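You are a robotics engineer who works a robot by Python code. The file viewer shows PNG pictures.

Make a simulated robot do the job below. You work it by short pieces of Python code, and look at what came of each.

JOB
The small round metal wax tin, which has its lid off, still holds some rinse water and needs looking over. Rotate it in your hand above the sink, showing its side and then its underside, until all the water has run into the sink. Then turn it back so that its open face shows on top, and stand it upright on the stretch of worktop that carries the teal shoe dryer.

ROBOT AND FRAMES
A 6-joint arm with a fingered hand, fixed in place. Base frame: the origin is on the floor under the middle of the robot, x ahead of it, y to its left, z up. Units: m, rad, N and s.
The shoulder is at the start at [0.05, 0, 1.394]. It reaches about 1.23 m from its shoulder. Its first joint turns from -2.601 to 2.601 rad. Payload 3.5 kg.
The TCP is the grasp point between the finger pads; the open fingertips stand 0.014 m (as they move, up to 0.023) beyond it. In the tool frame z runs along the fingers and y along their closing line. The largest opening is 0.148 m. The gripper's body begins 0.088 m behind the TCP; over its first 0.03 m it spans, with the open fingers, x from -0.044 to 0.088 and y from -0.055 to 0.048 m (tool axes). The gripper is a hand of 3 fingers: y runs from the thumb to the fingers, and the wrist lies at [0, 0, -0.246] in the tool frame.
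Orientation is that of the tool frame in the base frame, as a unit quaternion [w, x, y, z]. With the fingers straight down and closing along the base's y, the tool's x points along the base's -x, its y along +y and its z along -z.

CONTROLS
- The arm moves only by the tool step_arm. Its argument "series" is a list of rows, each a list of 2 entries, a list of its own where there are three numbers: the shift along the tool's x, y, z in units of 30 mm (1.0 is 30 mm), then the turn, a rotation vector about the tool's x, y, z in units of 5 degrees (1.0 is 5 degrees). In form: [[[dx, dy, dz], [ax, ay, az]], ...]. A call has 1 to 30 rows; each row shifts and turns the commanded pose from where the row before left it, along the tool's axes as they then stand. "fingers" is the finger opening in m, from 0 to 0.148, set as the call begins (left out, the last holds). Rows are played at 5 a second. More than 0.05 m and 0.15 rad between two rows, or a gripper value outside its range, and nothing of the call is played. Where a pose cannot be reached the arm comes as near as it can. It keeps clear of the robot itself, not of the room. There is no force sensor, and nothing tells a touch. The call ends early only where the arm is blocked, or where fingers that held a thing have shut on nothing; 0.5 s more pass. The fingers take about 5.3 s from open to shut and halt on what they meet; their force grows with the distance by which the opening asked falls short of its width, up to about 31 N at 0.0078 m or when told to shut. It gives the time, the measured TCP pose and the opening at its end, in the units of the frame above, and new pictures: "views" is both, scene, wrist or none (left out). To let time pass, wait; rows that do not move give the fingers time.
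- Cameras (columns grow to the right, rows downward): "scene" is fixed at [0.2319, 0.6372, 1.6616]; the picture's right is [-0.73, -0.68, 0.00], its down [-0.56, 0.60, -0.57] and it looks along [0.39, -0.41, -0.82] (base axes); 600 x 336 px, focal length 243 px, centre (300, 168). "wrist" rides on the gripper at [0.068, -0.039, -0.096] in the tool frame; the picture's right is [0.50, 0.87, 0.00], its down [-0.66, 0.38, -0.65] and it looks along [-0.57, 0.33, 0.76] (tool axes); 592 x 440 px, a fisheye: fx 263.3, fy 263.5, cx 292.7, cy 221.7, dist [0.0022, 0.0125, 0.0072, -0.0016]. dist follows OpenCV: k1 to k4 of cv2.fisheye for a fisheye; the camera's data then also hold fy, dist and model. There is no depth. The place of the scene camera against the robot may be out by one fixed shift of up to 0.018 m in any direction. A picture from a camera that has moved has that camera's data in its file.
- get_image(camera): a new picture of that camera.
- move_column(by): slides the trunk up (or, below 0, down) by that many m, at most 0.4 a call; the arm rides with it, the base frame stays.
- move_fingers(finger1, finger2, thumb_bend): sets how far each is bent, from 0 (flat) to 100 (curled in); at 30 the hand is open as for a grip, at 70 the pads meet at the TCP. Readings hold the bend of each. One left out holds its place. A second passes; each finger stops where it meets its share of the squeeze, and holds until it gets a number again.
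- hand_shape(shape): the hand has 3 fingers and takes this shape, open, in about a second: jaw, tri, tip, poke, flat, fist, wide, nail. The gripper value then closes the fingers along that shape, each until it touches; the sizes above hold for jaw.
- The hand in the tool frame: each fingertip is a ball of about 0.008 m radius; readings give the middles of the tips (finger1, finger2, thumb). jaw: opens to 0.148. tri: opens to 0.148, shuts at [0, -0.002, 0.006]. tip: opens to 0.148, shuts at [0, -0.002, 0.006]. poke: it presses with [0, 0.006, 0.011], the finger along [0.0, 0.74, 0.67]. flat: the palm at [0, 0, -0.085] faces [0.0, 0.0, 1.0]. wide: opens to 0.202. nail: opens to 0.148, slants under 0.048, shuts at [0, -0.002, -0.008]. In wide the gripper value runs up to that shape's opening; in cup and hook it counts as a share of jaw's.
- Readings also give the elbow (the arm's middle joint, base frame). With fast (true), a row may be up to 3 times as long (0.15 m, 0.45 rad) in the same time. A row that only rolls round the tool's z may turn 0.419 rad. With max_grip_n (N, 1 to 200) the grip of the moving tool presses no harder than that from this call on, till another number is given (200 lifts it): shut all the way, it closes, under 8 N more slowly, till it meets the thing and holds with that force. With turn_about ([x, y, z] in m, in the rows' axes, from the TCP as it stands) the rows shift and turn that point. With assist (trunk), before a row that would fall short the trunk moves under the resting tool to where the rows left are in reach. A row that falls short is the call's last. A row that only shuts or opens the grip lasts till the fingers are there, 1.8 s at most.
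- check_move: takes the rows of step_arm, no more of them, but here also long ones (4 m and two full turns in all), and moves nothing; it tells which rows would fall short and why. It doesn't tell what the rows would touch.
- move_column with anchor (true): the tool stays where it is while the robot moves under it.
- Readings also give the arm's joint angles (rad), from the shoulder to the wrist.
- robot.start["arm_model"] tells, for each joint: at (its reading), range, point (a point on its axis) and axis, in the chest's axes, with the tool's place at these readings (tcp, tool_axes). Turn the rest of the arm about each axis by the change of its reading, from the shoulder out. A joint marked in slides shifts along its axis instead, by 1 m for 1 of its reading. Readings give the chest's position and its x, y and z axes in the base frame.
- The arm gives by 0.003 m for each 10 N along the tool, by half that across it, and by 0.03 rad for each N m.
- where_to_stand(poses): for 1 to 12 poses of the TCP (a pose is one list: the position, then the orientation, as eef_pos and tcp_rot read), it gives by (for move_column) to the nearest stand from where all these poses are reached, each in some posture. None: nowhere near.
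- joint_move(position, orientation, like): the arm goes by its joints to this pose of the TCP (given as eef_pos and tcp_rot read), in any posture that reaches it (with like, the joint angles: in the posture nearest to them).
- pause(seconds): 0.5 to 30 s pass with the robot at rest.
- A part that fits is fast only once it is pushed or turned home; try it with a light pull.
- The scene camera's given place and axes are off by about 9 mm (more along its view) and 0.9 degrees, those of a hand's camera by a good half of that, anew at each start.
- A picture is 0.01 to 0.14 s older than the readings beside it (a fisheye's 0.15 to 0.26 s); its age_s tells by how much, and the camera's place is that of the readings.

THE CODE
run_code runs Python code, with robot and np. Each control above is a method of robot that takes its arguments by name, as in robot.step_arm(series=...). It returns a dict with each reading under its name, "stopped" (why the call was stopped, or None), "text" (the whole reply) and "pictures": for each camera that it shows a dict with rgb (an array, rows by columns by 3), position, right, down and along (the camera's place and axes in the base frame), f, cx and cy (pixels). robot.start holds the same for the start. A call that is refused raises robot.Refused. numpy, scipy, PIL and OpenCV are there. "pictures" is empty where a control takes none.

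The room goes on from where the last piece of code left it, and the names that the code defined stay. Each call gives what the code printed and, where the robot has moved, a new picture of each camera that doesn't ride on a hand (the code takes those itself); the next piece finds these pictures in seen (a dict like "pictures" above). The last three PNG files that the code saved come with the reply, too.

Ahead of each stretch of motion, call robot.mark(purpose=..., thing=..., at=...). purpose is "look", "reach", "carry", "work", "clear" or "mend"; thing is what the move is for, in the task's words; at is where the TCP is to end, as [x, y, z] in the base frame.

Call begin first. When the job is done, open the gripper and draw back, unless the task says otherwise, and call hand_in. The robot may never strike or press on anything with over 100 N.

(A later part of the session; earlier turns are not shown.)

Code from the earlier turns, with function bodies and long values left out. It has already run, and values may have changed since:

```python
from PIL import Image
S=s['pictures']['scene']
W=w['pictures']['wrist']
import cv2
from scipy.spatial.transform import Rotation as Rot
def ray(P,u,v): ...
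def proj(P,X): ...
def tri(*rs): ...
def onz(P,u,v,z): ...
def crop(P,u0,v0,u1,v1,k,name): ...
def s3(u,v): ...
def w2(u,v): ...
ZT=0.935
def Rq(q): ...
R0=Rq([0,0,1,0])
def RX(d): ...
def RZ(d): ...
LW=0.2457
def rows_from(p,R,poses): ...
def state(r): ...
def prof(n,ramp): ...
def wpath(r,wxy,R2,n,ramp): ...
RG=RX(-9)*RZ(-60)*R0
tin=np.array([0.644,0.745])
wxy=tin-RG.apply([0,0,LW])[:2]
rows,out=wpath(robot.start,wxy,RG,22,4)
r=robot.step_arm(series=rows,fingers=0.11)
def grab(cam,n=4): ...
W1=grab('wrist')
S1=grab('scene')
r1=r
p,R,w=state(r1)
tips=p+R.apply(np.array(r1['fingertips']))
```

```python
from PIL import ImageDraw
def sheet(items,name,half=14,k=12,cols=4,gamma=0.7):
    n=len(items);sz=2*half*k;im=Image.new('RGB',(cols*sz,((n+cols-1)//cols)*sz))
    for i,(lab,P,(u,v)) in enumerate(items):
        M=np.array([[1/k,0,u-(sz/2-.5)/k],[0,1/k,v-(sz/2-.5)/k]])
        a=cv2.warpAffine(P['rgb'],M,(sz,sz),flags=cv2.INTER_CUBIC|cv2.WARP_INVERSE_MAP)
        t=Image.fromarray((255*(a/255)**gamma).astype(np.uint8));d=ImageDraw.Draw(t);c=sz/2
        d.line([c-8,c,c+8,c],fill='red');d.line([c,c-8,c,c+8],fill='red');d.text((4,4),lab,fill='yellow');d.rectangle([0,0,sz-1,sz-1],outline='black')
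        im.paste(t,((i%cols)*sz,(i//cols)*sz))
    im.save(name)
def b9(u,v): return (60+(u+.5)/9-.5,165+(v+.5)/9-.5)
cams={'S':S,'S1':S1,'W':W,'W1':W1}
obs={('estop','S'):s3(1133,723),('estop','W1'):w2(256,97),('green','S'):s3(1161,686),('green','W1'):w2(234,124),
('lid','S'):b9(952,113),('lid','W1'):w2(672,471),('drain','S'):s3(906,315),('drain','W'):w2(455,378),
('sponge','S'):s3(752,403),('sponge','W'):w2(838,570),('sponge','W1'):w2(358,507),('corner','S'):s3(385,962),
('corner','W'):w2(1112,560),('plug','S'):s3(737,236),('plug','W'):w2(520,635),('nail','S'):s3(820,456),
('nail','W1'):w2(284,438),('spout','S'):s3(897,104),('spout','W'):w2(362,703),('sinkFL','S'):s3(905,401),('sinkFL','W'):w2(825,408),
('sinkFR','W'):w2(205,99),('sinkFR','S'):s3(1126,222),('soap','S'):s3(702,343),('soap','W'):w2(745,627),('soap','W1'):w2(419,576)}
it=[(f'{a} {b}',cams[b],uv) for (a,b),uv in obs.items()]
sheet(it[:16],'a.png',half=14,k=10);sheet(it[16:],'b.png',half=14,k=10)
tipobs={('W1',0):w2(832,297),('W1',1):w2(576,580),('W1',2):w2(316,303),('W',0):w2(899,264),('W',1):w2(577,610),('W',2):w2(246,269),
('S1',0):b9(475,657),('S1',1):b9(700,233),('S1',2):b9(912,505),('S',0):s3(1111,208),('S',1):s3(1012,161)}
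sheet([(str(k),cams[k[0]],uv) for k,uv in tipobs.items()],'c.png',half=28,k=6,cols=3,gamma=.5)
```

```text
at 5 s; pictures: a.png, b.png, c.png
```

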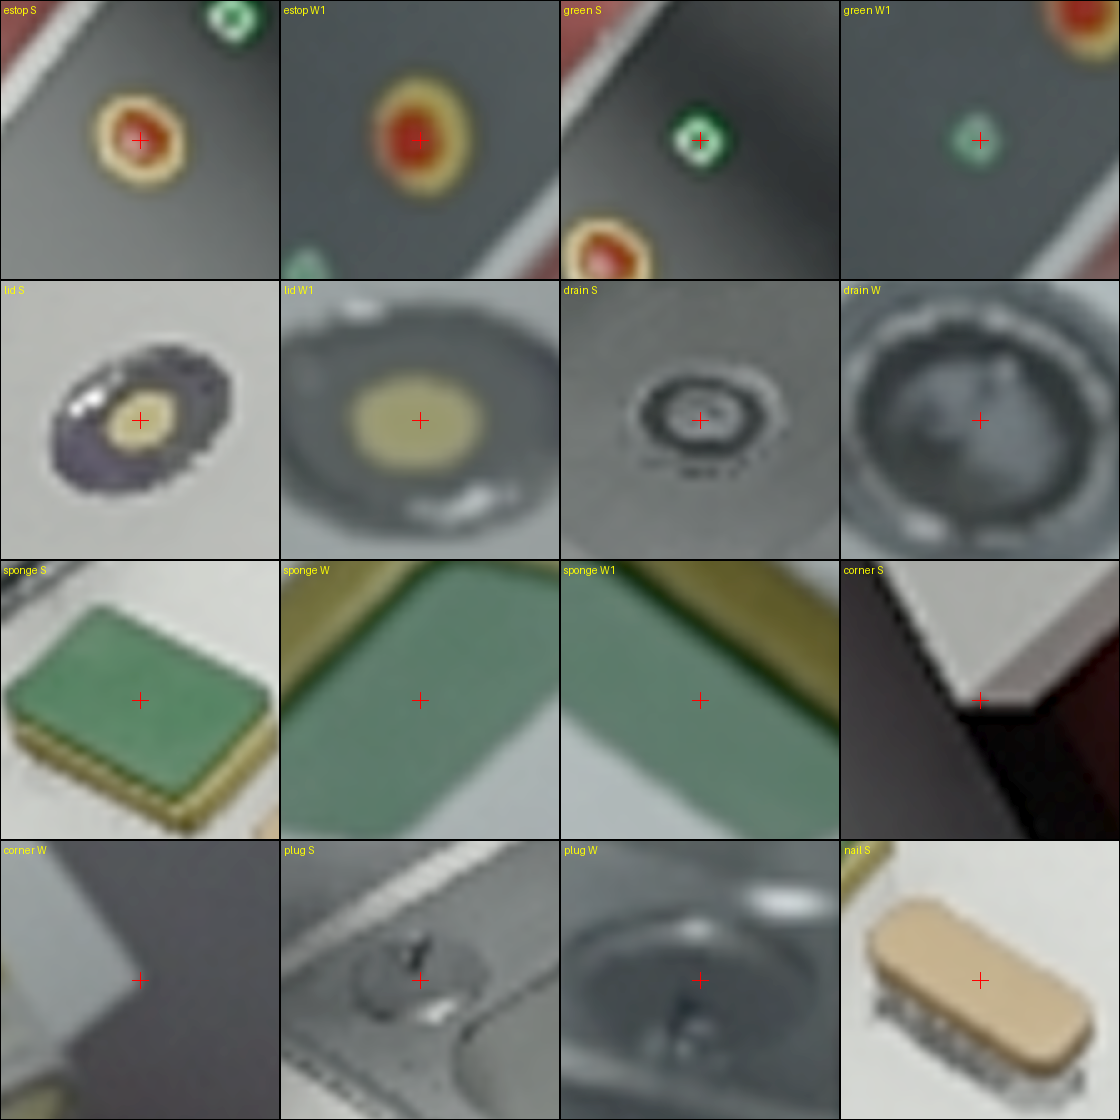

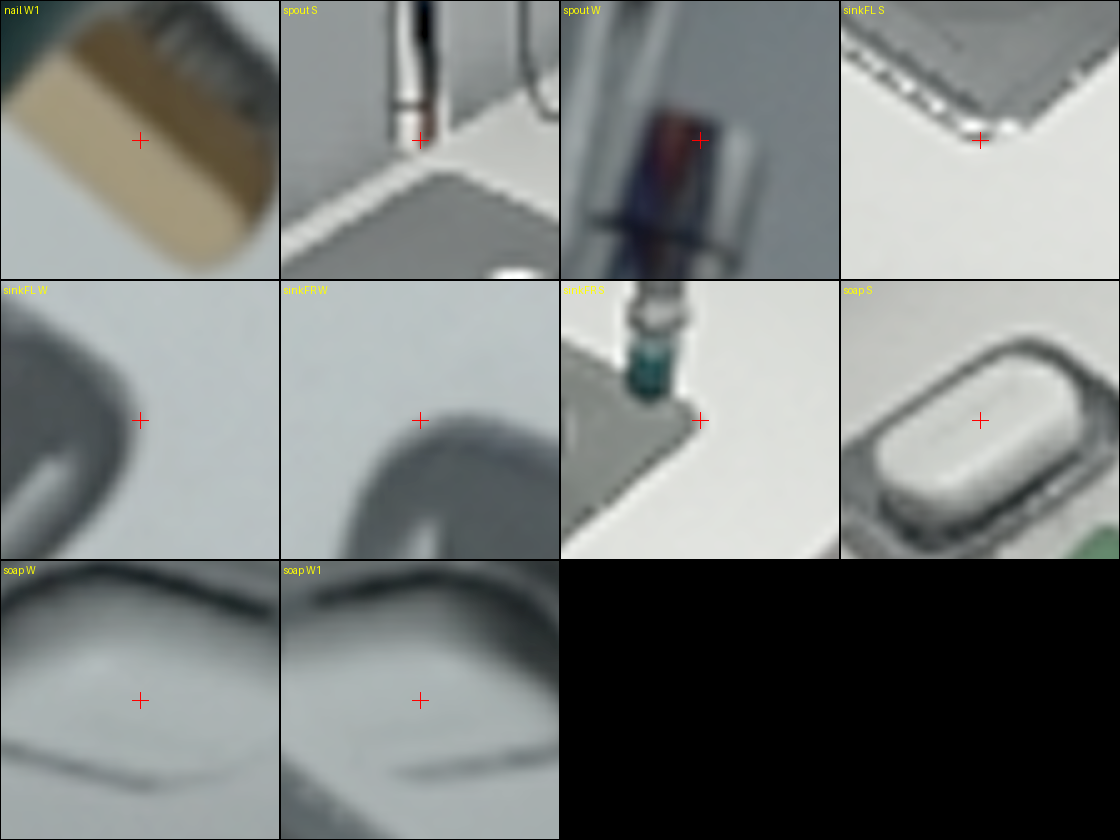

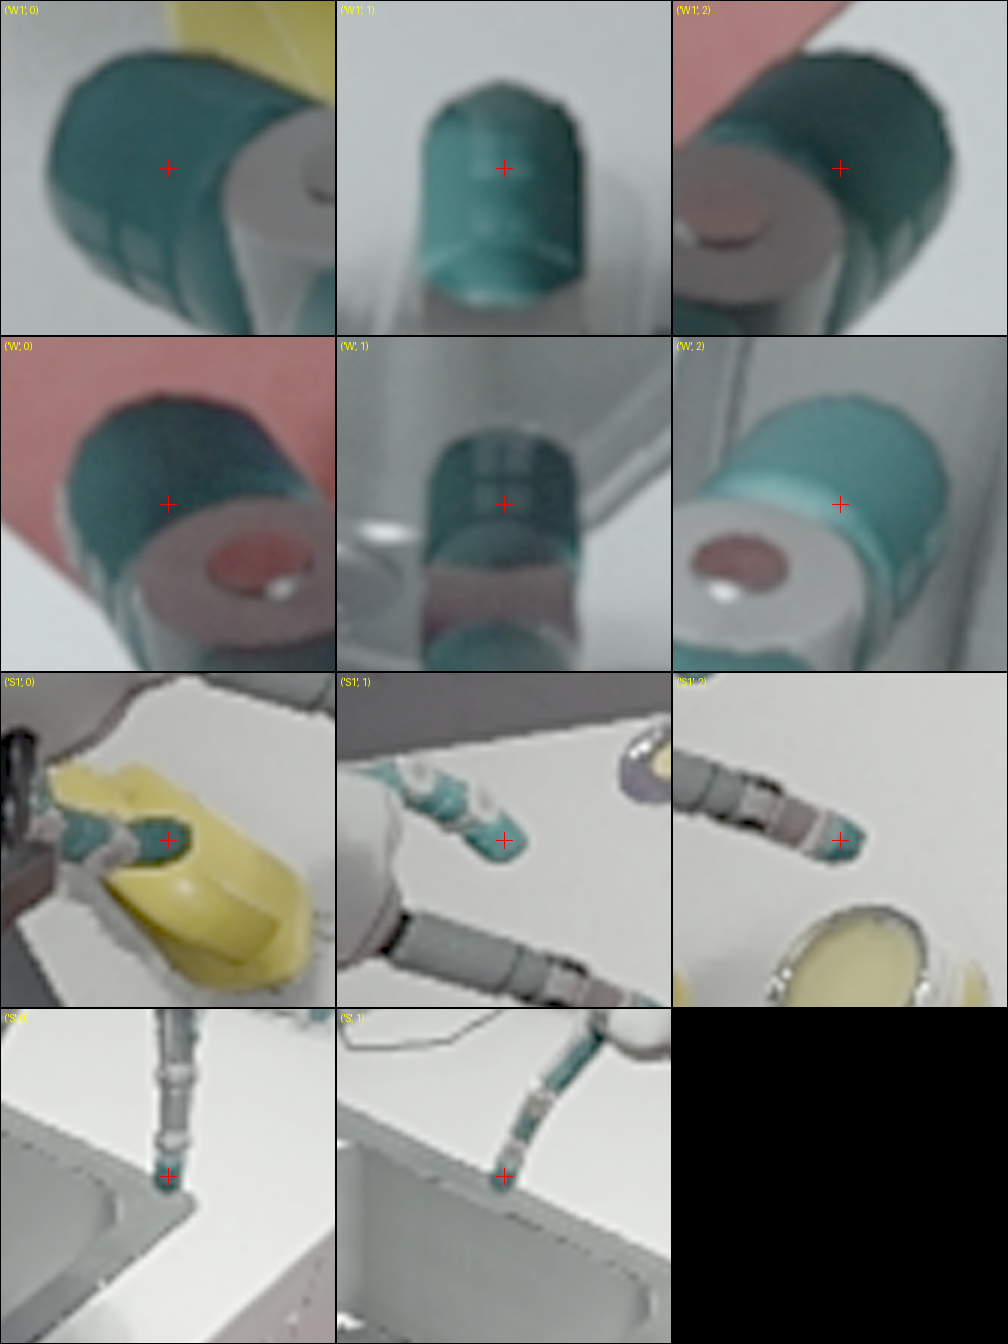

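```python
from scipy.optimize import least_squares
adj={('estop','W1'):(.3,-.3),('green','S'):(-.1,.1),('green','W1'):(-.4,-.1),('lid','S'):(.1,0),('lid','W1'):(-.4,.2),('drain','S'):(.3,-.5),('drain','W'):(-.5,.3),('sponge','S'):(-.3,-.1),('sponge','W'):(.3,0),('sponge','W1'):(0,1.5),('corner','S'):(-1.8,.8),('nail','W1'):(-.8,1.8),('spout','S'):(-.5,.3),('spout','W'):(1,-2),('sinkFL','W'):(-.6,-.3),('sinkFR','W'):(0,.4),('soap','W'):(0,1.5),('soap','W1'):(0,1.5),('plug','W'):(-1,1)}
obs2={k:np.array(v)+adj.get(k,(0,0)) for k,v in obs.items()}
tadj={('W1',0):(-2.5,-1.5),('W1',1):(-.3,-1),('W1',2):(1.5,-2),('W',0):(-.5,-1),('W',2):(.5,-1.5),('S',1):(-.4,.3),('S',0):(0,.3),('S1',1):(-.3,0)}
tip2={k:np.array(v)+tadj.get(k,(0,0)) for k,v in tipobs.items()}
reads={'S':robot.start,'W':robot.start,'S1':r1,'W1':r1}
def corr(P,rd,x):
    Q=dict(P)
    if P.get('model')=='fisheye':
        R=Rq(rd['tcp_rot']);dp=R.apply(x[6:9]);dR=Rot.from_rotvec(R.apply(x[9:12]))
    else: dp=x[0:3];dR=Rot.from_rotvec(x[3:6])
    Q['position']=P['position']+dp
    for a in('right','down','along'):Q[a]=dR.apply(P[a])
    return Q
def a10(u,v):return (290+(u+.5)/10-.5,35+(v+.5)/10-.5)
def a14(u,v):return (130+(u+.5)/14-.5,215+(v+.5)/14-.5)
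def c12(u,v):return (500+(u+.5)/12-.5,250+(v+.5)/12-.5)
rim=[('W1',a10(*q)) for q in [(108,500),(150,345),(270,225),(480,168),(700,232),(830,380),(876,530),(820,720),(680,832),(490,868),(300,815),(160,685)]]
rim+=[('S',a14(*q)) for q in [(520,236),(620,285),(645,370),(570,535),(400,606),(300,560),(267,480),(310,355),(420,260)]]
rim+=[('W',c12(*q)) for q in [(592,478),(385,635),(495,610),(520,488)]]
bot=[('W1',a10(*q)) for q in [(480,88),(350,112),(250,180),(620,120)]]+[('S',a14(*q)) for q in [(795,470),(770,390),(760,560),(680,640),(570,685)]]+[('W',c12(*q)) for q in [(335,320),(400,280),(280,375)]]
names=sorted({a for a,b in obs2})
def res(x):
    C={k:corr(cams[k],reads[k],x) for k in cams};out=[x[0:3]/.012,x[3:6]/.011,x[6:9]/.004,x[9:12]/.006]
    cx,cy,rad,zt,zb=x[12:17];L=dict(zip(names,x[17:].reshape(-1,3)))
    for (a,b),uv in obs2.items(): out.append((proj(C[b],L[a])-uv)/(1.5 if a in('soap','plug','spout') else .7))
    for (b,i),uv in tip2.items():
        p,R,_=state(reads[b]);out.append((proj(C[b],p+R.apply(reads[b]['fingertips'][i]))-uv)/(2.5 if b[0]=='W' else .8))
    for pts,z in((rim,zt),(bot,zb)):
        th=np.linspace(0,2*np.pi,721);circ=np.c_[cx+rad*np.cos(th),cy+rad*np.sin(th),np.full_like(th,z)]
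        pc={b:proj(C[b],circ) for b in {b for b,_ in pts}}
        for b,uv in pts:
            q=pc[b];i=np.argmin(np.linalg.norm(q[:-1]-uv,axis=1));t=q[i+1]-q[i];t/=np.linalg.norm(t);e=uv-q[i];out.append([(t[0]*e[1]-t[1]*e[0])/.8])
    out.append([(L['corner'][2]-zb)/.002,(L['lid'][2]-zb-.003)/.003,(L['sinkFL'][2]-zb-.001)/.002,(L['sinkFR'][2]-zb-.001)/.002])
    return np.concatenate(out)
x0=np.r_[np.zeros(12),.644,.745,.036,.99,.935,np.concatenate([tri(*[ray(cams[b],*uv) for (a,b),uv in obs2.items() if a==n])[0] for n in names])]
sol=least_squares(res,x0,loss='soft_l1',x_scale=.01);X=sol.x
sd=np.sqrt(np.diag(np.linalg.inv(sol.jac.T@sol.jac)))
print(X[:12]);print(X[12:17],sd[12:17]);print(dict(zip(names,X[17:].reshape(-1,3))));print(np.round(sol.fun,1))
```

```text
[-0.0124  0.0043 -0.0054  0.0266 -0.0004  0.0036 -0.0025  0.0049  0.0062
  0.0052  0.0042  0.0011]
[0.6454 0.7713 0.037  0.9754 0.9059] [0.0009 0.0009 0.0004 0.0023 0.0024]
{'corner': array([0.577 , 0.9543, 0.9054]), 'drain': array([ 0.9262, -0.1013,  0.7378]), 'estop': array([0.2016, 0.0487, 0.2513]), 'green': array([ 0.2015, -0.0463,  0.2558]), 'lid': array([0.9   , 0.6509, 0.9091]), 'nail': array([0.6953, 0.3064, 0.9277]), 'plug': array([1.1228, 0.09  , 0.9158]), 'sinkFL': array([0.6776, 0.1618, 0.9062]), 'sinkFR': array([ 0.6764, -0.3614,  0.907 ]), 'soap': array([0.9387, 0.2977, 0.9431]), 'sponge': array([0.8084, 0.3207, 0.9363]), 'spout': array([ 0.9362, -0.0964,  1.1134])}
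[-1.   0.4 -0.5  2.4 -0.   0.3 -0.6  1.2  1.6  0.9  0.7  0.2 -0.   0.1
 -0.   0.1  0.   0.4 -0.   0.3  0.2  0.   0.1  0.  -0.2 -0.3  0.1 -0.1
 -0.1  0.2 -0.2  0.3 -0.2 -0.2 -0.5 -0.6  0.8 -0.7 -0.2 -0.7  0.2 -0.3
 -0.6 -4.4 -0.1 -0.8 -0.  -0.1  0.  -0.   0.9  0.1  0.   0.4 -0.1 -0.1
 -0.5  0.2 -0.1 -0.1  0.  -0.2 -0.   0.1  0.3 -0.2 -0.2 -0.5  0.1  0.3
  0.7  0.6 -0.  -1.  -0.   0.4  0.8 -0.1  0.7  0.3 -0.4  0.  -0.2 -0.3
  0.5  0.1  0.3  0.6  0.1 -0.5 -0.4 -0.6  0.9  1.3  0.3 -0.6 -0.7 -0.1
  0.  -0.2 -0.3  0.2 -0.3 -0.7 -0.2 -0.1 -0.  -0.2 -1.1 -0.1  1.3  0.1
  0.2  0.2  0.3  0.5  0.2 -0.3 -0.8 -0.3 -0.  -0.1 -0.2 -0.2  0.1 -0.3
  0.1]
at 5 s; pictures: none, as the robot has not moved
```

```python
def RY(d): return Rot.from_euler('y',d,degrees=True)
tin=X[12:14].copy();ZT=X[16]
RG=RY(-2.8)*RX(-8)*RZ(-60)*R0
wxy=tin-RG.apply([0,0,LW+.006])[:2]
print(wxy,np.hypot(wxy[0]-.05,wxy[1]))
rows,out=wpath(r1,wxy,RG,3,1)
c=robot.check_move(series=rows);print(c['text'])
if 'every row' in c['text']:
    robot.mark(purpose='reach',thing='wax tin',at=[float(tin[0]),float(tin[1]),0.952])
    r=robot.step_arm(series=rows);print(r['eef_pos'],r['stopped'])
    if np.linalg.norm(np.array(r['eef_pos'][:2])-tin)<0.006:
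        r=robot.move_column(by=0.952-r['eef_pos'][2]);print(r['text'])
    r2=r;W2=grab('wrist');S2=grab('scene')
    crop(W2,0,0,592,440,2,'w.png');crop(S2,90,180,230,300,8,'s.png')
```

```text
[0.6333 0.8064] 0.9951961508939806
every row is in reach
fingertips at the last pose, as now bent (base frame): [[0.647, 0.833, 1.136], [0.701, 0.738, 1.152], [0.593, 0.739, 1.147]]
[0.6446, 0.7701, 1.1518] None
t: 8.4
eef_pos: [0.6463, 0.7708, 0.951]
tcp_rot: [0.057, 0.499, 0.863, -0.045]
width: 0.1064
shape: jaw
bend: [40.0, 40.0, 42.0]
fingertips: [[0.0558, 0.0307, 0.0062], [-0.0554, 0.0313, 0.006], [0.0002, -0.0631, 0.0058]]
joint angles: [-0.942, 0.0, 0.278, 0.274, -0.122, -1.648, 0.417]
elbow: [0.5747, 0.7227, 1.1935]
trunk travel left (down, up): [-0.709, 0.261]
chest position: [-0.0006, 0.0001, 1.1935]
chest axes: [[1.0, 0.0, -0.0001], [0.0, 1.0, -0.0003], [0.0001, 0.0003, 1.0]]
at 8 s; pictures: scene, w.png, s.png
```

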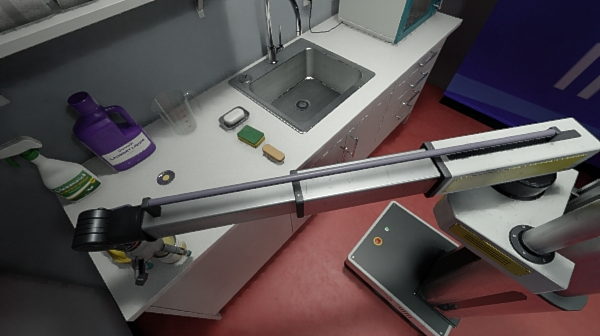

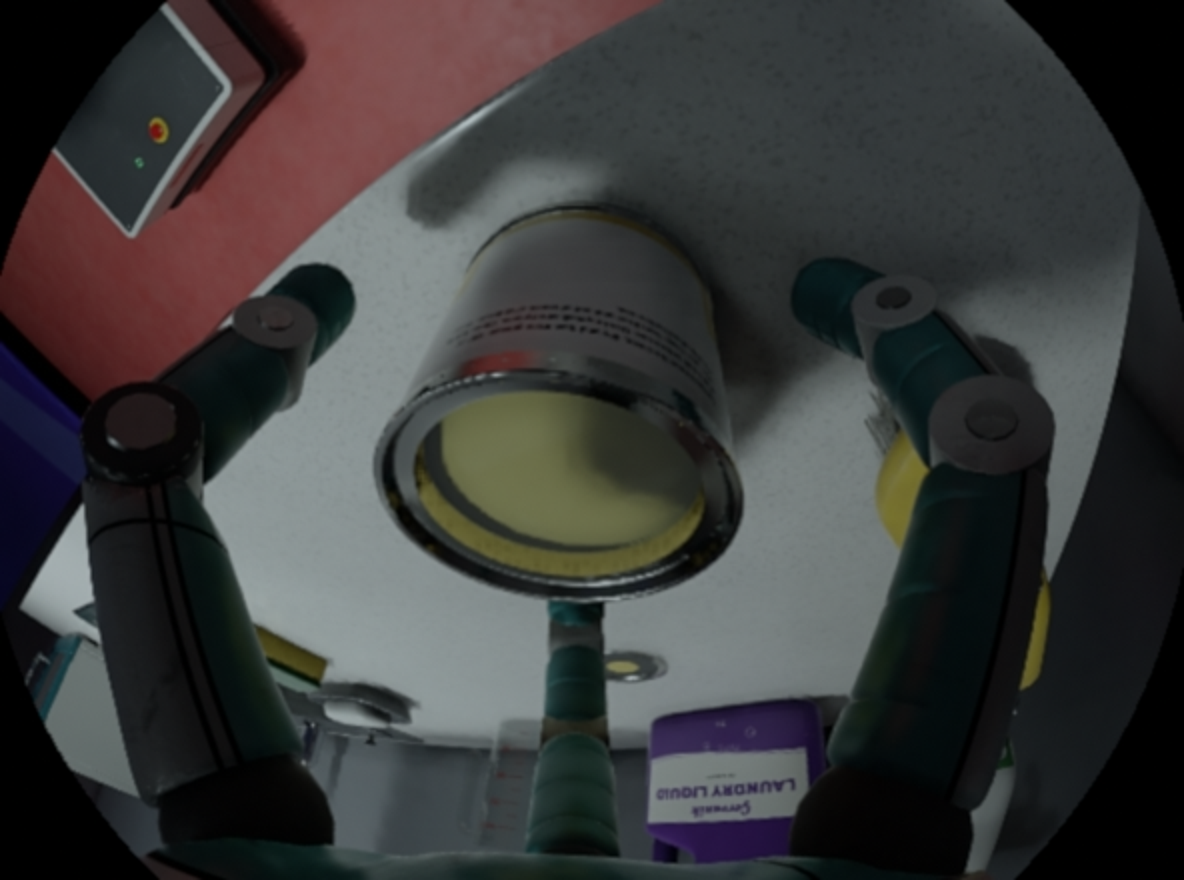

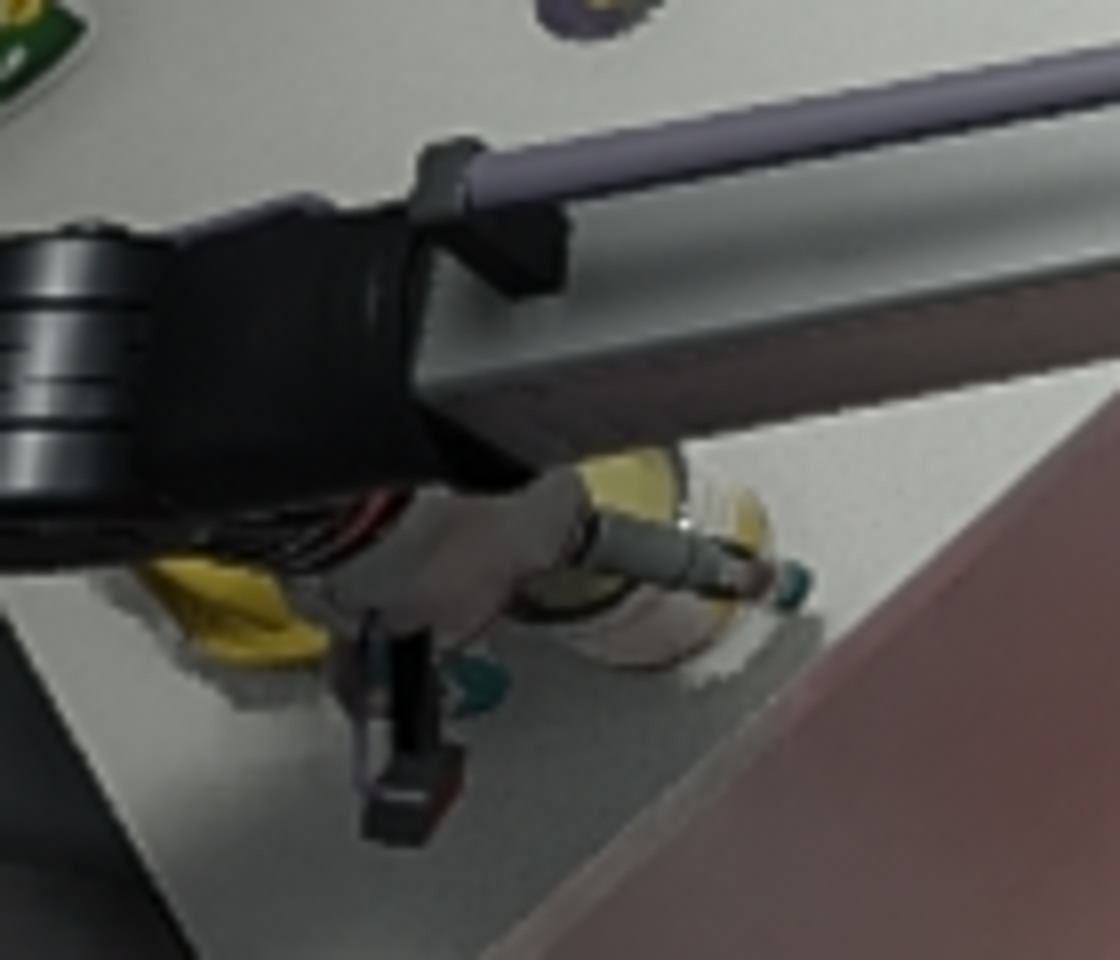

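```python
def circle(c,axis,rad,n=120):
    axis=np.array(axis,float);a=np.cross(axis,[1,0.1,0.2]);a/=np.linalg.norm(a);b=np.cross(axis,a);th=np.linspace(0,2*np.pi,n)
    return np.array(c)+rad*(np.outer(np.cos(th),a)+np.outer(np.sin(th),b))
def overlay(P,rd,curves,box,k,name,gamma=.7):
    C=corr(P,rd,X);u0,v0,u1,v1=box
    im=Image.fromarray((255*(P['rgb'][v0:v1,u0:u1]/255)**gamma).astype(np.uint8)).resize(((u1-u0)*k,(v1-v0)*k),Image.BICUBIC);d=ImageDraw.Draw(im)
    for c in curves:
        for u,v in (proj(C,c)-[u0,v0]+.5)*k: d.ellipse([u-1,v-1,u+1,v+1],fill='red')
    im.save(name)
overlay(W2,r2,[circle([*tin,X[15]],[0,0,1],X[14]),circle([*tin,X[16]],[0,0,1],X[14])],(160,80,400,320),5,'a.png')
```

```text
at 8 s; pictures: a.png
```

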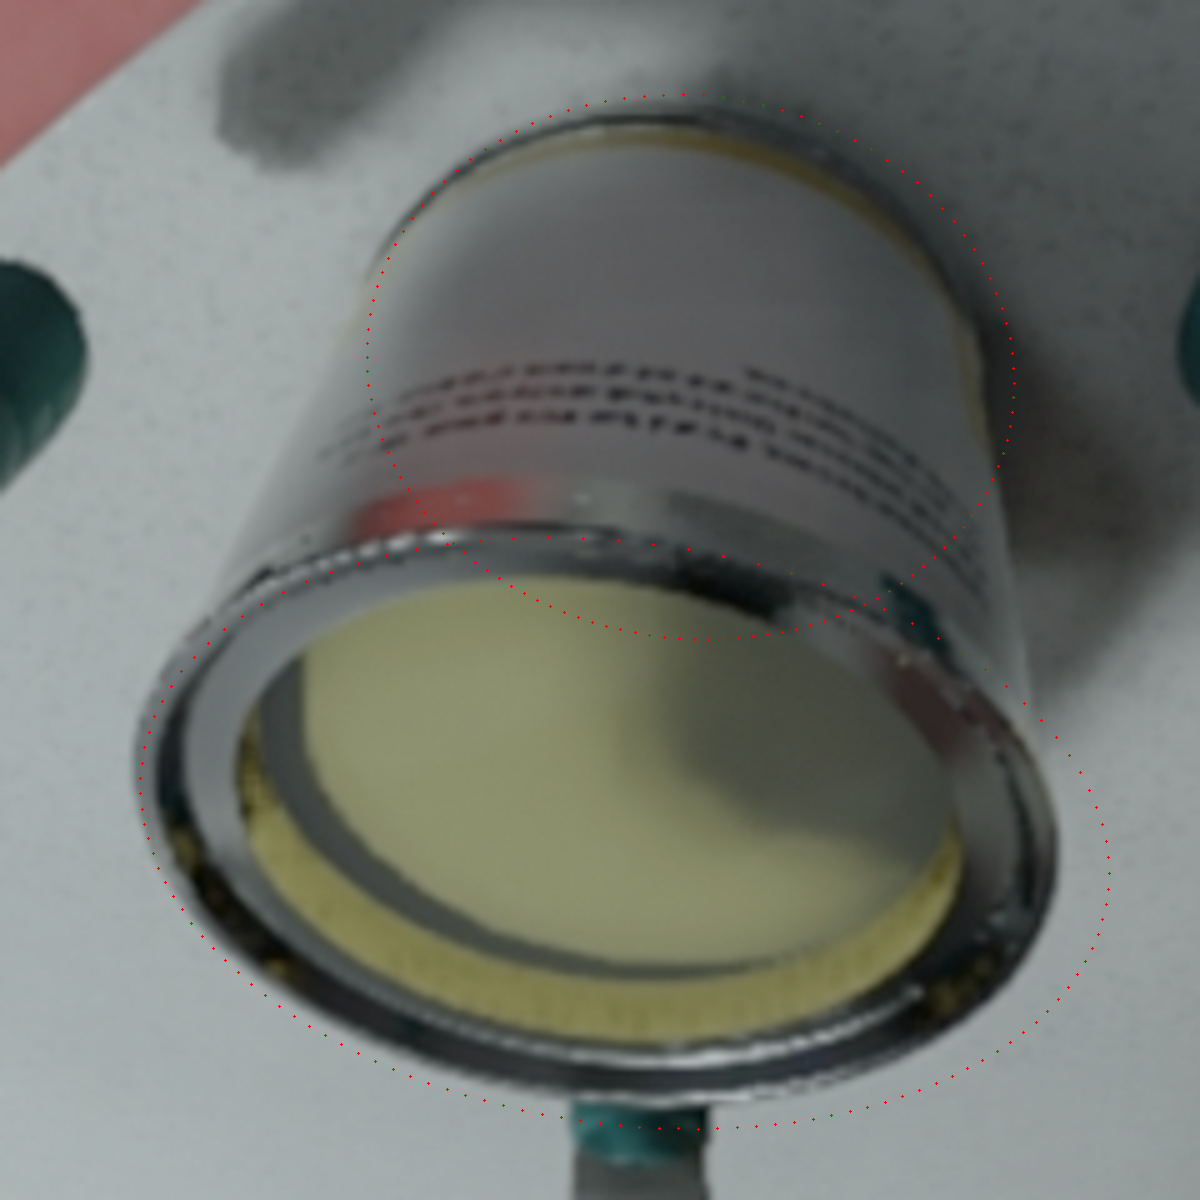

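```python
Z=[[0,0,0],[0,0,0]]
r=robot.step_arm(series=[Z],fingers=0.0,max_grip_n=20);print(r['text'])
r3=r;W3=grab('wrist');crop(W3,0,0,592,440,2,'w.png')
overlay(W3,r3,[circle([*tin,X[15]],[0,0,1],X[14]),circle([*tin,X[16]],[0,0,1],X[14])],(160,80,400,320),5,'a.png')
```

```text
t: 10.8
eef_pos: [0.6454, 0.771, 0.9505]
tcp_rot: [0.056, 0.5, 0.863, -0.044]
width: 0.0661
shape: jaw
bend: [53.0, 52.0, 52.0]
fingertips: [[0.0341, 0.0196, 0.0048], [-0.0347, 0.0202, 0.0055], [-0.0001, -0.0413, 0.006]]
joint angles: [-0.942, 0.0, 0.278, 0.274, -0.12, -1.648, 0.417]
elbow: [0.5706, 0.7217, 1.1952]
joints allow a turn about the tool's z of: [2.443, -3.316]
trunk travel left (down, up): [-0.709, 0.261]
chest position: [0.0009, 0.0003, 1.1934]
chest axes: [[1.0, 0.0, -0.0001], [0.0, 1.0, -0.0004], [0.0001, 0.0004, 1.0]]
at 11 s; pictures: scene, w.png, a.png
```

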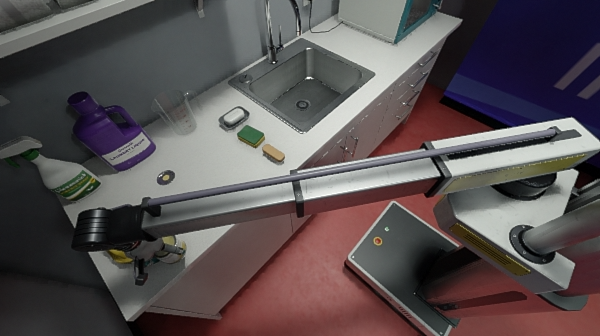

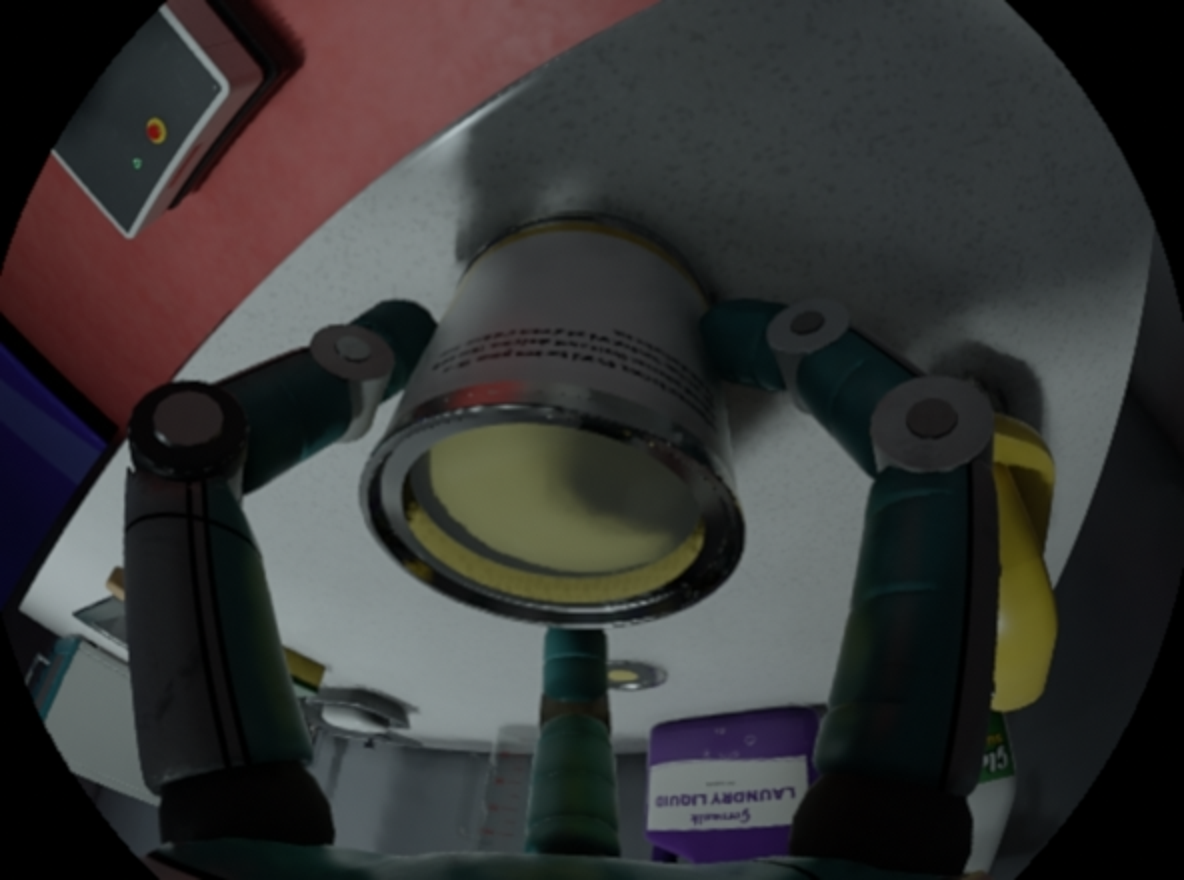

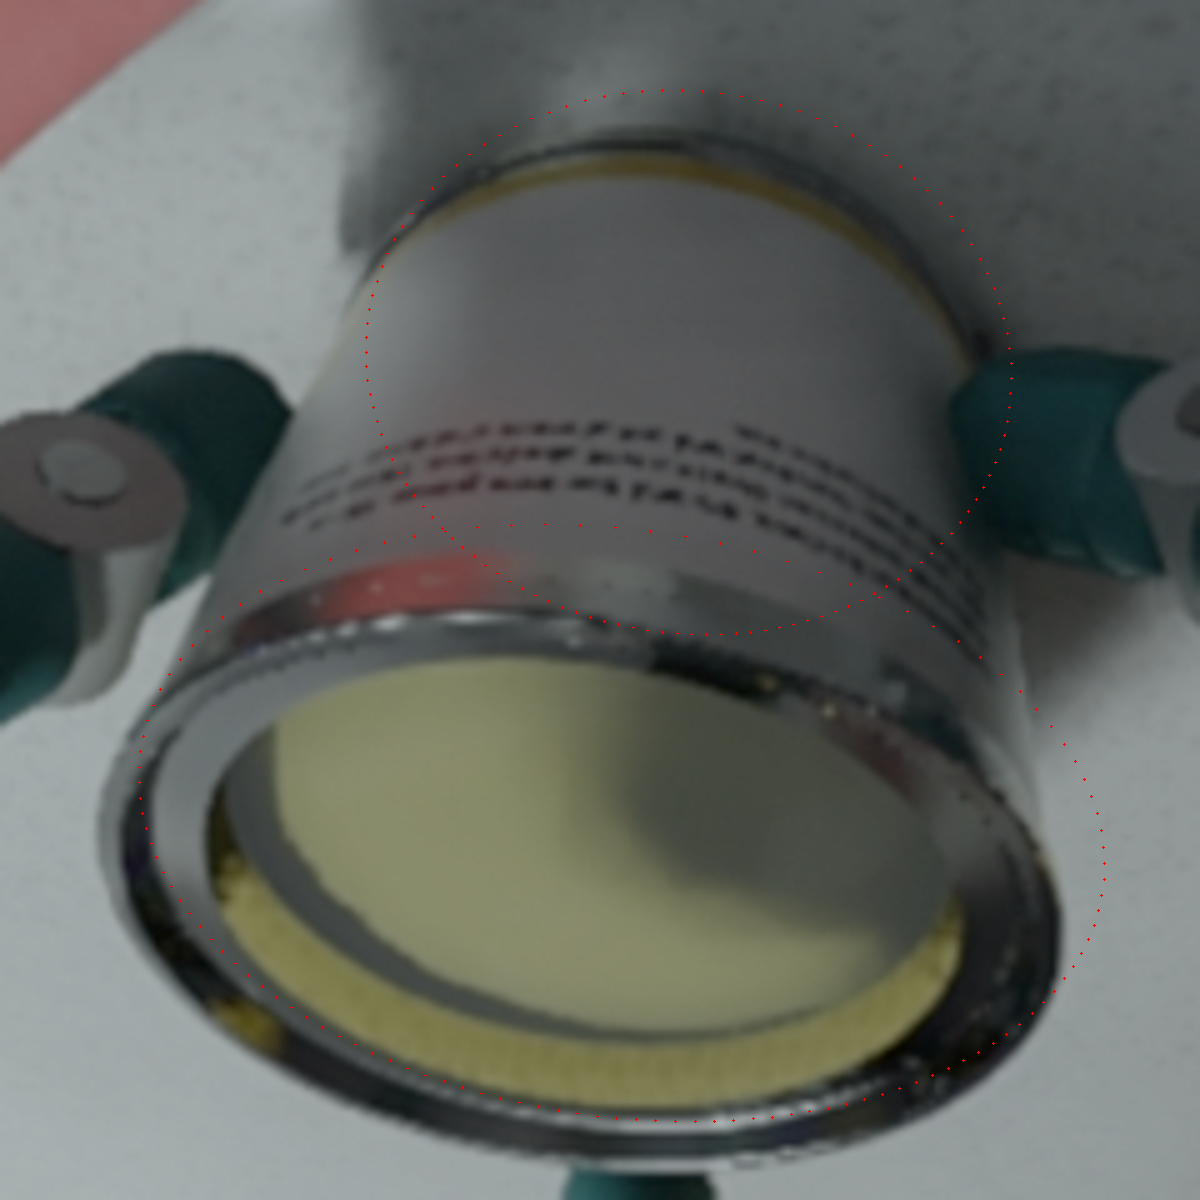

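```python
robot.mark(purpose='carry',thing='wax tin',at=[0.81,0.02,1.01])
r=robot.move_column(by=0.06);print(r['text'])
r4=r;W4=grab('wrist');S4=grab('scene');crop(W4,0,0,592,440,2,'w.png')
overlay(W4,r4,[],(160,80,400,320),5,'a.png')
crop(S4,50,180,230,300,7,'s.png')
```

```text
t: 12.0
eef_pos: [0.6463, 0.7699, 1.0114]
tcp_rot: [0.056, 0.499, 0.863, -0.046]
width: 0.0661
shape: jaw
bend: [53.0, 52.0, 52.0]
fingertips: [[0.0341, 0.0196, 0.0048], [-0.0347, 0.0202, 0.0055], [0.0002, -0.042, 0.0064]]
joint angles: [-0.942, 0.0, 0.278, 0.274, -0.12, -1.648, 0.417]
elbow: [0.5752, 0.7202, 1.2537]
trunk travel left (down, up): [-0.769, 0.201]
chest position: [0.0005, 0.0007, 1.2534]
chest axes: [[1.0, 0.0, -0.0003], [0.0, 1.0, -0.0006], [0.0003, 0.0006, 1.0]]
at 12 s; pictures: scene, w.png, a.png, s.png
```

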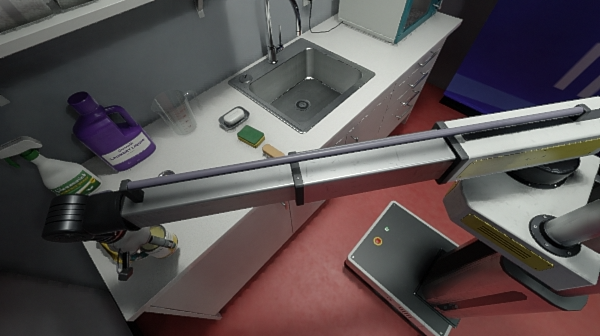

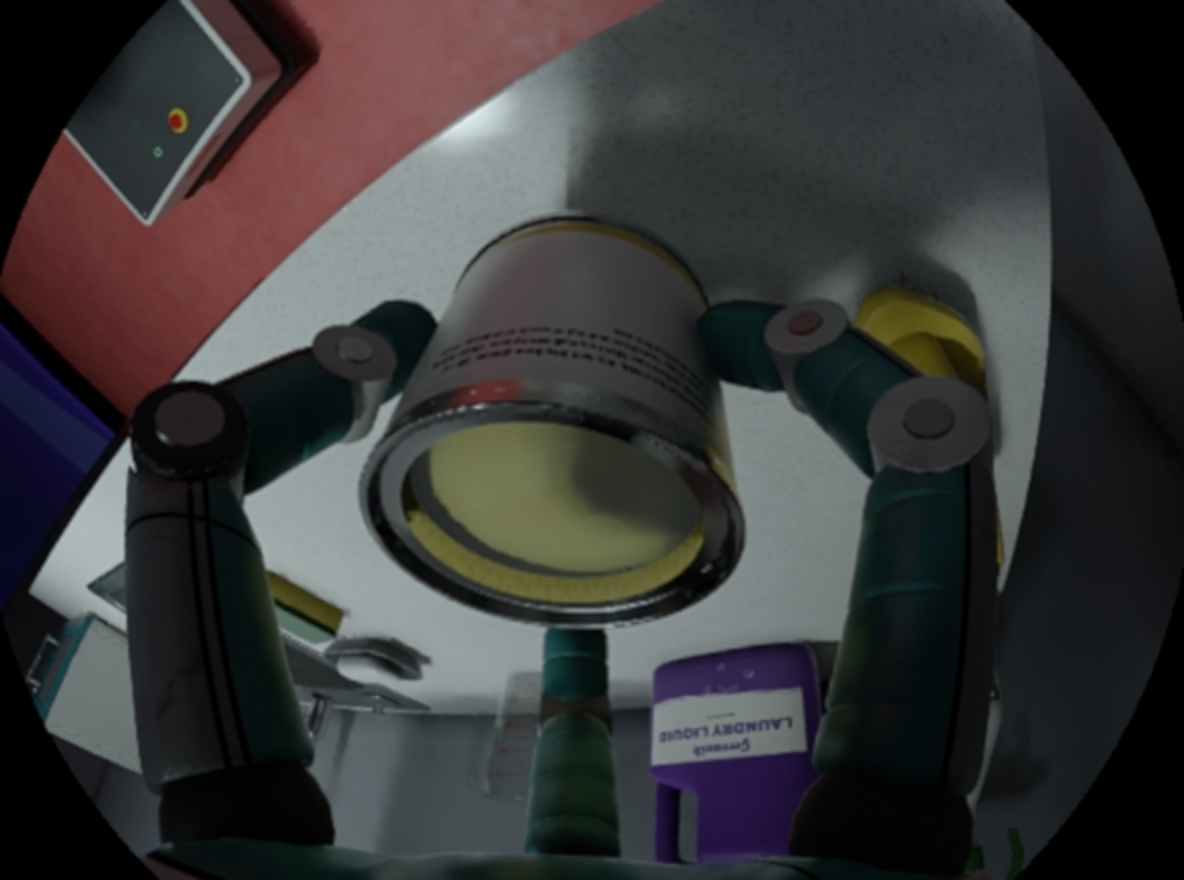

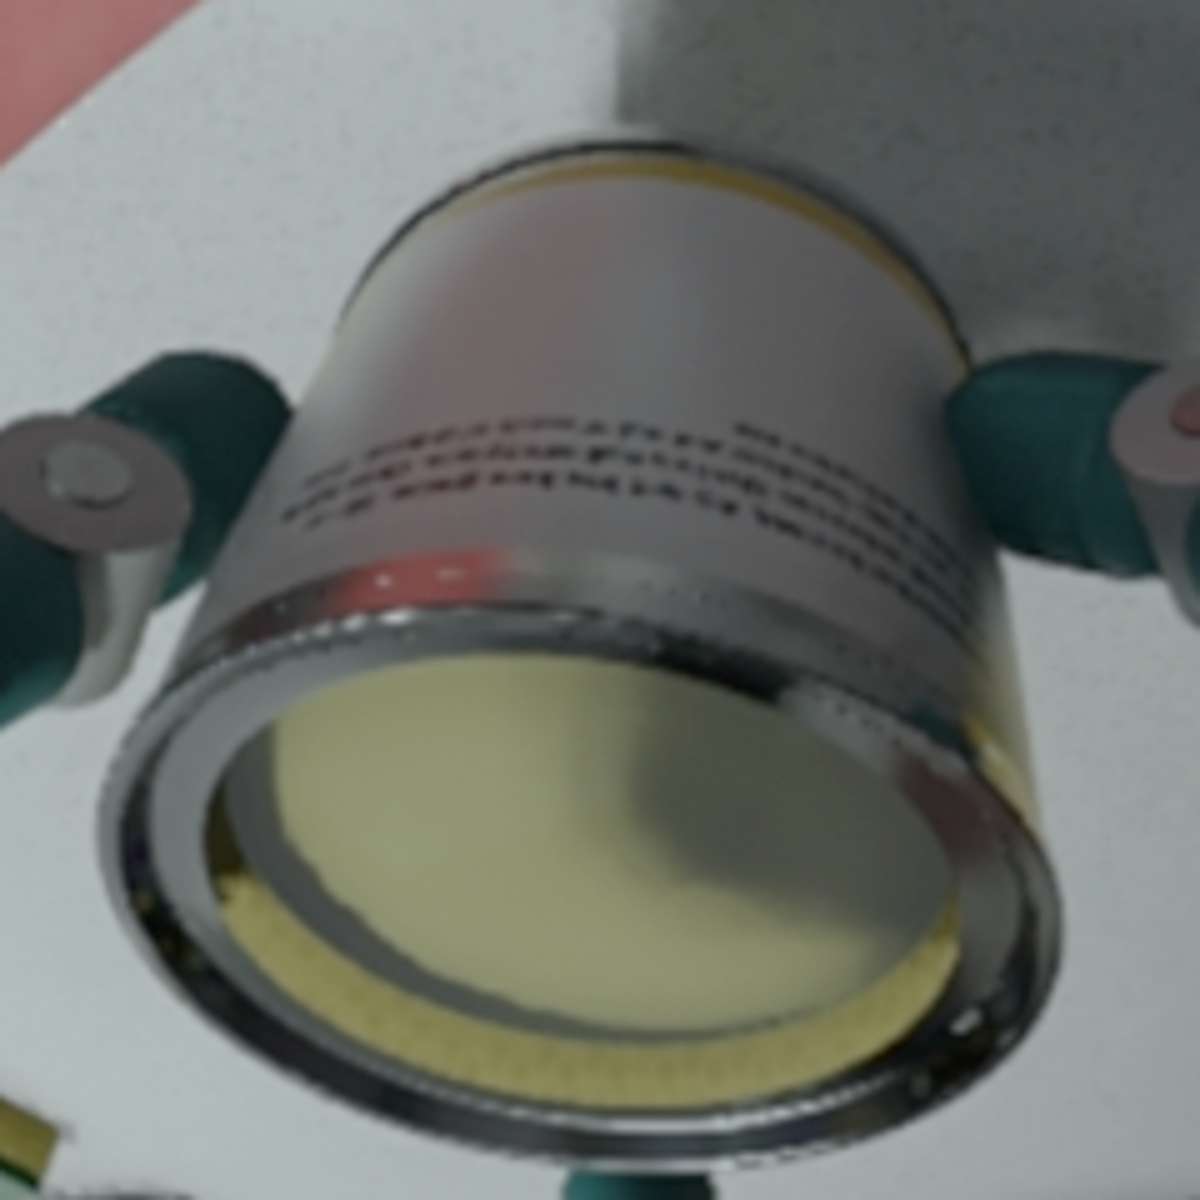

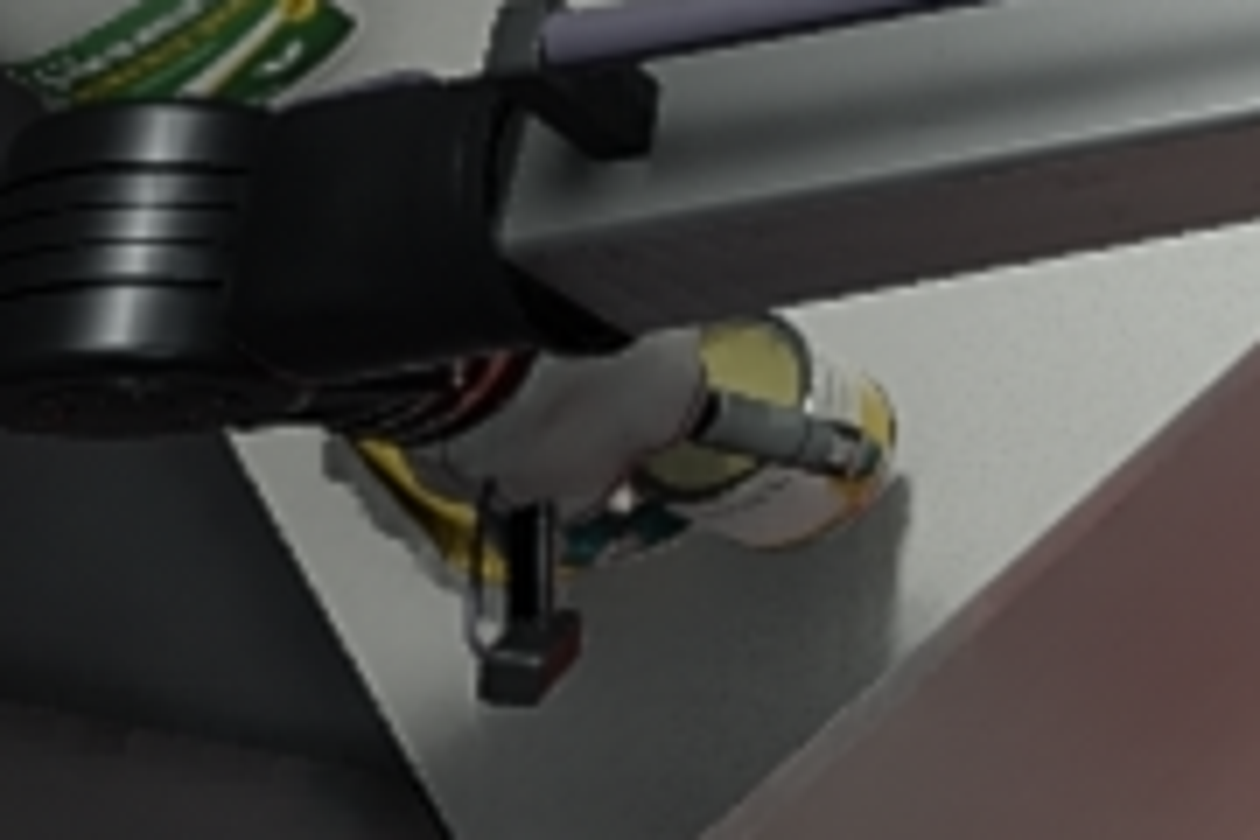

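```python
def o5(u,v):return np.array((160+(u+.5)/5-.5,80+(v+.5)/5-.5))
rim2=[o5(*q) for q in [(133,770),(165,655),(280,567),(450,528),(620,528),(800,575),(960,670),(1058,850),(1020,970),(880,1068),(700,1106),(500,1087),(300,1000),(175,885)]]
bot2=[o5(*q) for q in [(372,260),(450,172),(550,123),(660,110),(780,132),(880,195),(955,290)]]
rim4=[o5(*q) for q in [(96,830),(130,720),(250,640),(420,602),(600,607),(800,662),(970,765),(1062,930),(1020,1045),(880,1135),(680,1170),(480,1148),(280,1065),(140,945)]]
bot4=[o5(*q) for q in [(342,315),(420,212),(520,158),(630,140),(760,160),(880,230),(965,345)]]
def cres(C,c,ax,rad,pts):
    q=proj(C,circle(c,ax,rad,721));o=[]
    for uv in pts:
        i=np.argmin(np.linalg.norm(q[:-1]-uv,axis=1));t=q[i+1]-q[i];t/=np.linalg.norm(t);e=uv-q[i];o.append(t[0]*e[1]-t[1]*e[0])
    return o
def fit_tin(P,rd,rimp,botp,rad=0.0355):
    C=corr(P,rd,X);p,R,_=state(rd)
    def f(x):
        ax=np.array([x[3],x[4],1]);ax/=np.linalg.norm(ax)
        return np.r_[cres(C,x[:3],ax,rad,rimp),cres(C,x[:3]-ax*x[5],ax,rad,botp)]
    s=least_squares(f,np.r_[p+[0,0,.027],0,0,.069],x_scale=.01,diff_step=None)
    return s.x,np.abs(s.fun).max()
f2=fit_tin(W2,r2,rim2,bot2);f4=fit_tin(W4,r4,rim4,bot4);print(f2,f4,np.degrees(f4[0][3:5]-f2[0][3:5]))
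Sc=corr(S,None,X);Wc=corr(W,robot.start,X)
for k,p in {'basinFL_w':(760,425),'basinFR_w':(235,170),'basinF_w':(520,278),'basinL_w':(680,525),'basinB_w':(400,572),'edge_w':(600,110)}.items(): print(k,onz(Wc,*w2(*p),ZT))
for k,p in {'basinF':(1000,305),'basinL':(820,325),'basinR':(1010,178),'basinB':(835,197),'dryerFront':(1185,133),'dryerBack':(1018,65),'FR':(1388,57),'cord':(950,97),'cord2':(990,92)}.items(): print(k,onz(Sc,*s3(*p),ZT))
# tap arch in the plane y=-0.098
for uv in [(897,104),(895,50),(880,0),(803,0)]:
    o,d=ray(Sc,*s3(*uv));print('tap',o+d*(-0.098-o[1])/d[1])
p,R,w=state(r4);print('wrist',w,(proj(Sc,w)-[50,180])*7,(w-Sc['position'])@Sc['along']/Sc['f']/7)
```

```text
(array([ 0.6431,  0.77  ,  0.9741, -0.003 ,  0.0051,  0.0647]), np.float64(0.8839380014559819)) (array([ 0.6425,  0.7698,  1.0417, -0.0064,  0.0066,  0.0638]), np.float64(0.8697130810784226)) [-0.1917  0.0888]
basinFL_w [0.7212 0.1246 0.9059]
basinFR_w [ 0.7176 -0.3237  0.9059]
basinF_w [ 0.7065 -0.1026  0.9059]
basinL_w [0.856  0.1405 0.9059]
basinB_w [ 1.083  -0.0784  0.9059]
edge_w [ 0.5833 -0.1126  0.9059]
basinF [ 0.7044 -0.0719  0.9059]
basinL [0.8742 0.1389 0.9059]
basinR [ 0.8948 -0.3354  0.9059]
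basinB [ 1.0839 -0.0941  0.9059]
dryerFront [ 0.743  -0.657   0.9059]
dryerBack [ 1.1262 -0.6524  0.9059]
FR [ 0.5841 -1.1655  0.9059]
cord [ 1.1492 -0.4684  0.9059]
cord2 [ 1.1024 -0.5339  0.9059]
tap [ 0.9349 -0.098   1.1139]
tap [ 0.9363 -0.098   1.184 ]
tap [ 0.9607 -0.098   1.236 ]
tap [ 1.1131 -0.098   1.1961]
wrist [0.6338 0.8032 1.2545] [156.7486 257.741 ] 0.0002543708180933842
at 12 s; pictures: none, as the robot has not moved
```

```python
p,R,w=state(r4);RH=R
mouth_t=R.inv().apply(f4[0][:3]+[0.002,0.001,0]-w)   # mouth centre from the wrist, tool axes
axis_t=R.inv().apply([0,0,1])
M=np.array([0.815,0.0])
rows,out=wpath(r4,M-RH.apply(mouth_t)[:2],RH,26,7)
c=robot.check_move(series=rows);print(c['text'],out[-1][0],max(np.linalg.norm(x[0])*.03 for x in rows))
if 'every row' in c['text']:
    robot.mark(purpose='carry',thing='wax tin',at=[float(out[-1][0][0]),float(out[-1][0][1]),0.892])
    r=robot.step_arm(series=rows);print(r['text'])
    r5=r;W5=grab('wrist');crop(W5,0,0,592,440,2,'w.png')
def turn(r,angs):
    p,R,w=state(r);out=[]
    for a in angs:
        Rs=RX(a)*RH;m=Rs.apply(mouth_t);ws=np.array([M[0]-m[0],M[1]-m[1],w[2]]);out.append((ws+Rs.apply([0,0,LW]),Rs))
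    return rows_from(p,R,out),out
for top in (168,170,171,172,173):
    rows,out=turn(r,np.linspace(0,top,26)[1:]);print(top,robot.check_move(series=rows)['text'])
```

```text
every row is in reach
fingertips at the last pose, as now bent (base frame): [[0.814, 0.037, 1.0], [0.848, -0.023, 1.009], [0.777, -0.023, 1.005]] [ 0.8168 -0.0009  1.0114] 0.041549469053297684
t: 17.8
eef_pos: [0.814, -0.0028, 1.0121]
tcp_rot: [0.056, 0.499, 0.863, -0.045]
width: 0.066
shape: jaw
bend: [53.0, 52.0, 52.0]
fingertips: [[0.034, 0.0205, 0.0065], [-0.0347, 0.0202, 0.0055], [-0.0001, -0.0412, 0.0066]]
joint angles: [-0.042, 0.0, 0.157, 0.154, -0.134, -1.524, -0.478]
elbow: [0.6992, 0.0275, 1.2542]
joints allow a turn about the tool's z of: [3.491, -2.443]
trunk travel left (down, up): [-0.769, 0.201]
chest position: [0.0008, -0.0006, 1.2543]
chest axes: [[1.0, 0.0, -0.0003], [0.0, 1.0, 0.0], [0.0003, 0.0, 1.0]]
168 every row is in reach
fingertips at the last pose, as now bent (base frame): [[0.817, -0.027, 1.503], [0.851, 0.029, 1.481], [0.781, 0.03, 1.484]]
170 every row is in reach
fingertips at the last pose, as now bent (base frame): [[0.817, -0.029, 1.505], [0.852, 0.027, 1.485], [0.781, 0.029, 1.488]]
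171 every row is in reach
fingertips at the last pose, as now bent (base frame): [[0.817, -0.029, 1.505], [0.851, 0.027, 1.486], [0.781, 0.029, 1.489]]
172 every row is in reach
fingertips at the last pose, as now bent (base frame): [[0.817, -0.03, 1.506], [0.851, 0.027, 1.488], [0.781, 0.028, 1.492]]
173 every row is in reach
fingertips at the last pose, as now bent (base frame): [[0.817, -0.031, 1.506], [0.851, 0.026, 1.489], [0.781, 0.027, 1.493]]
at 18 s; pictures: scene, w.png
```

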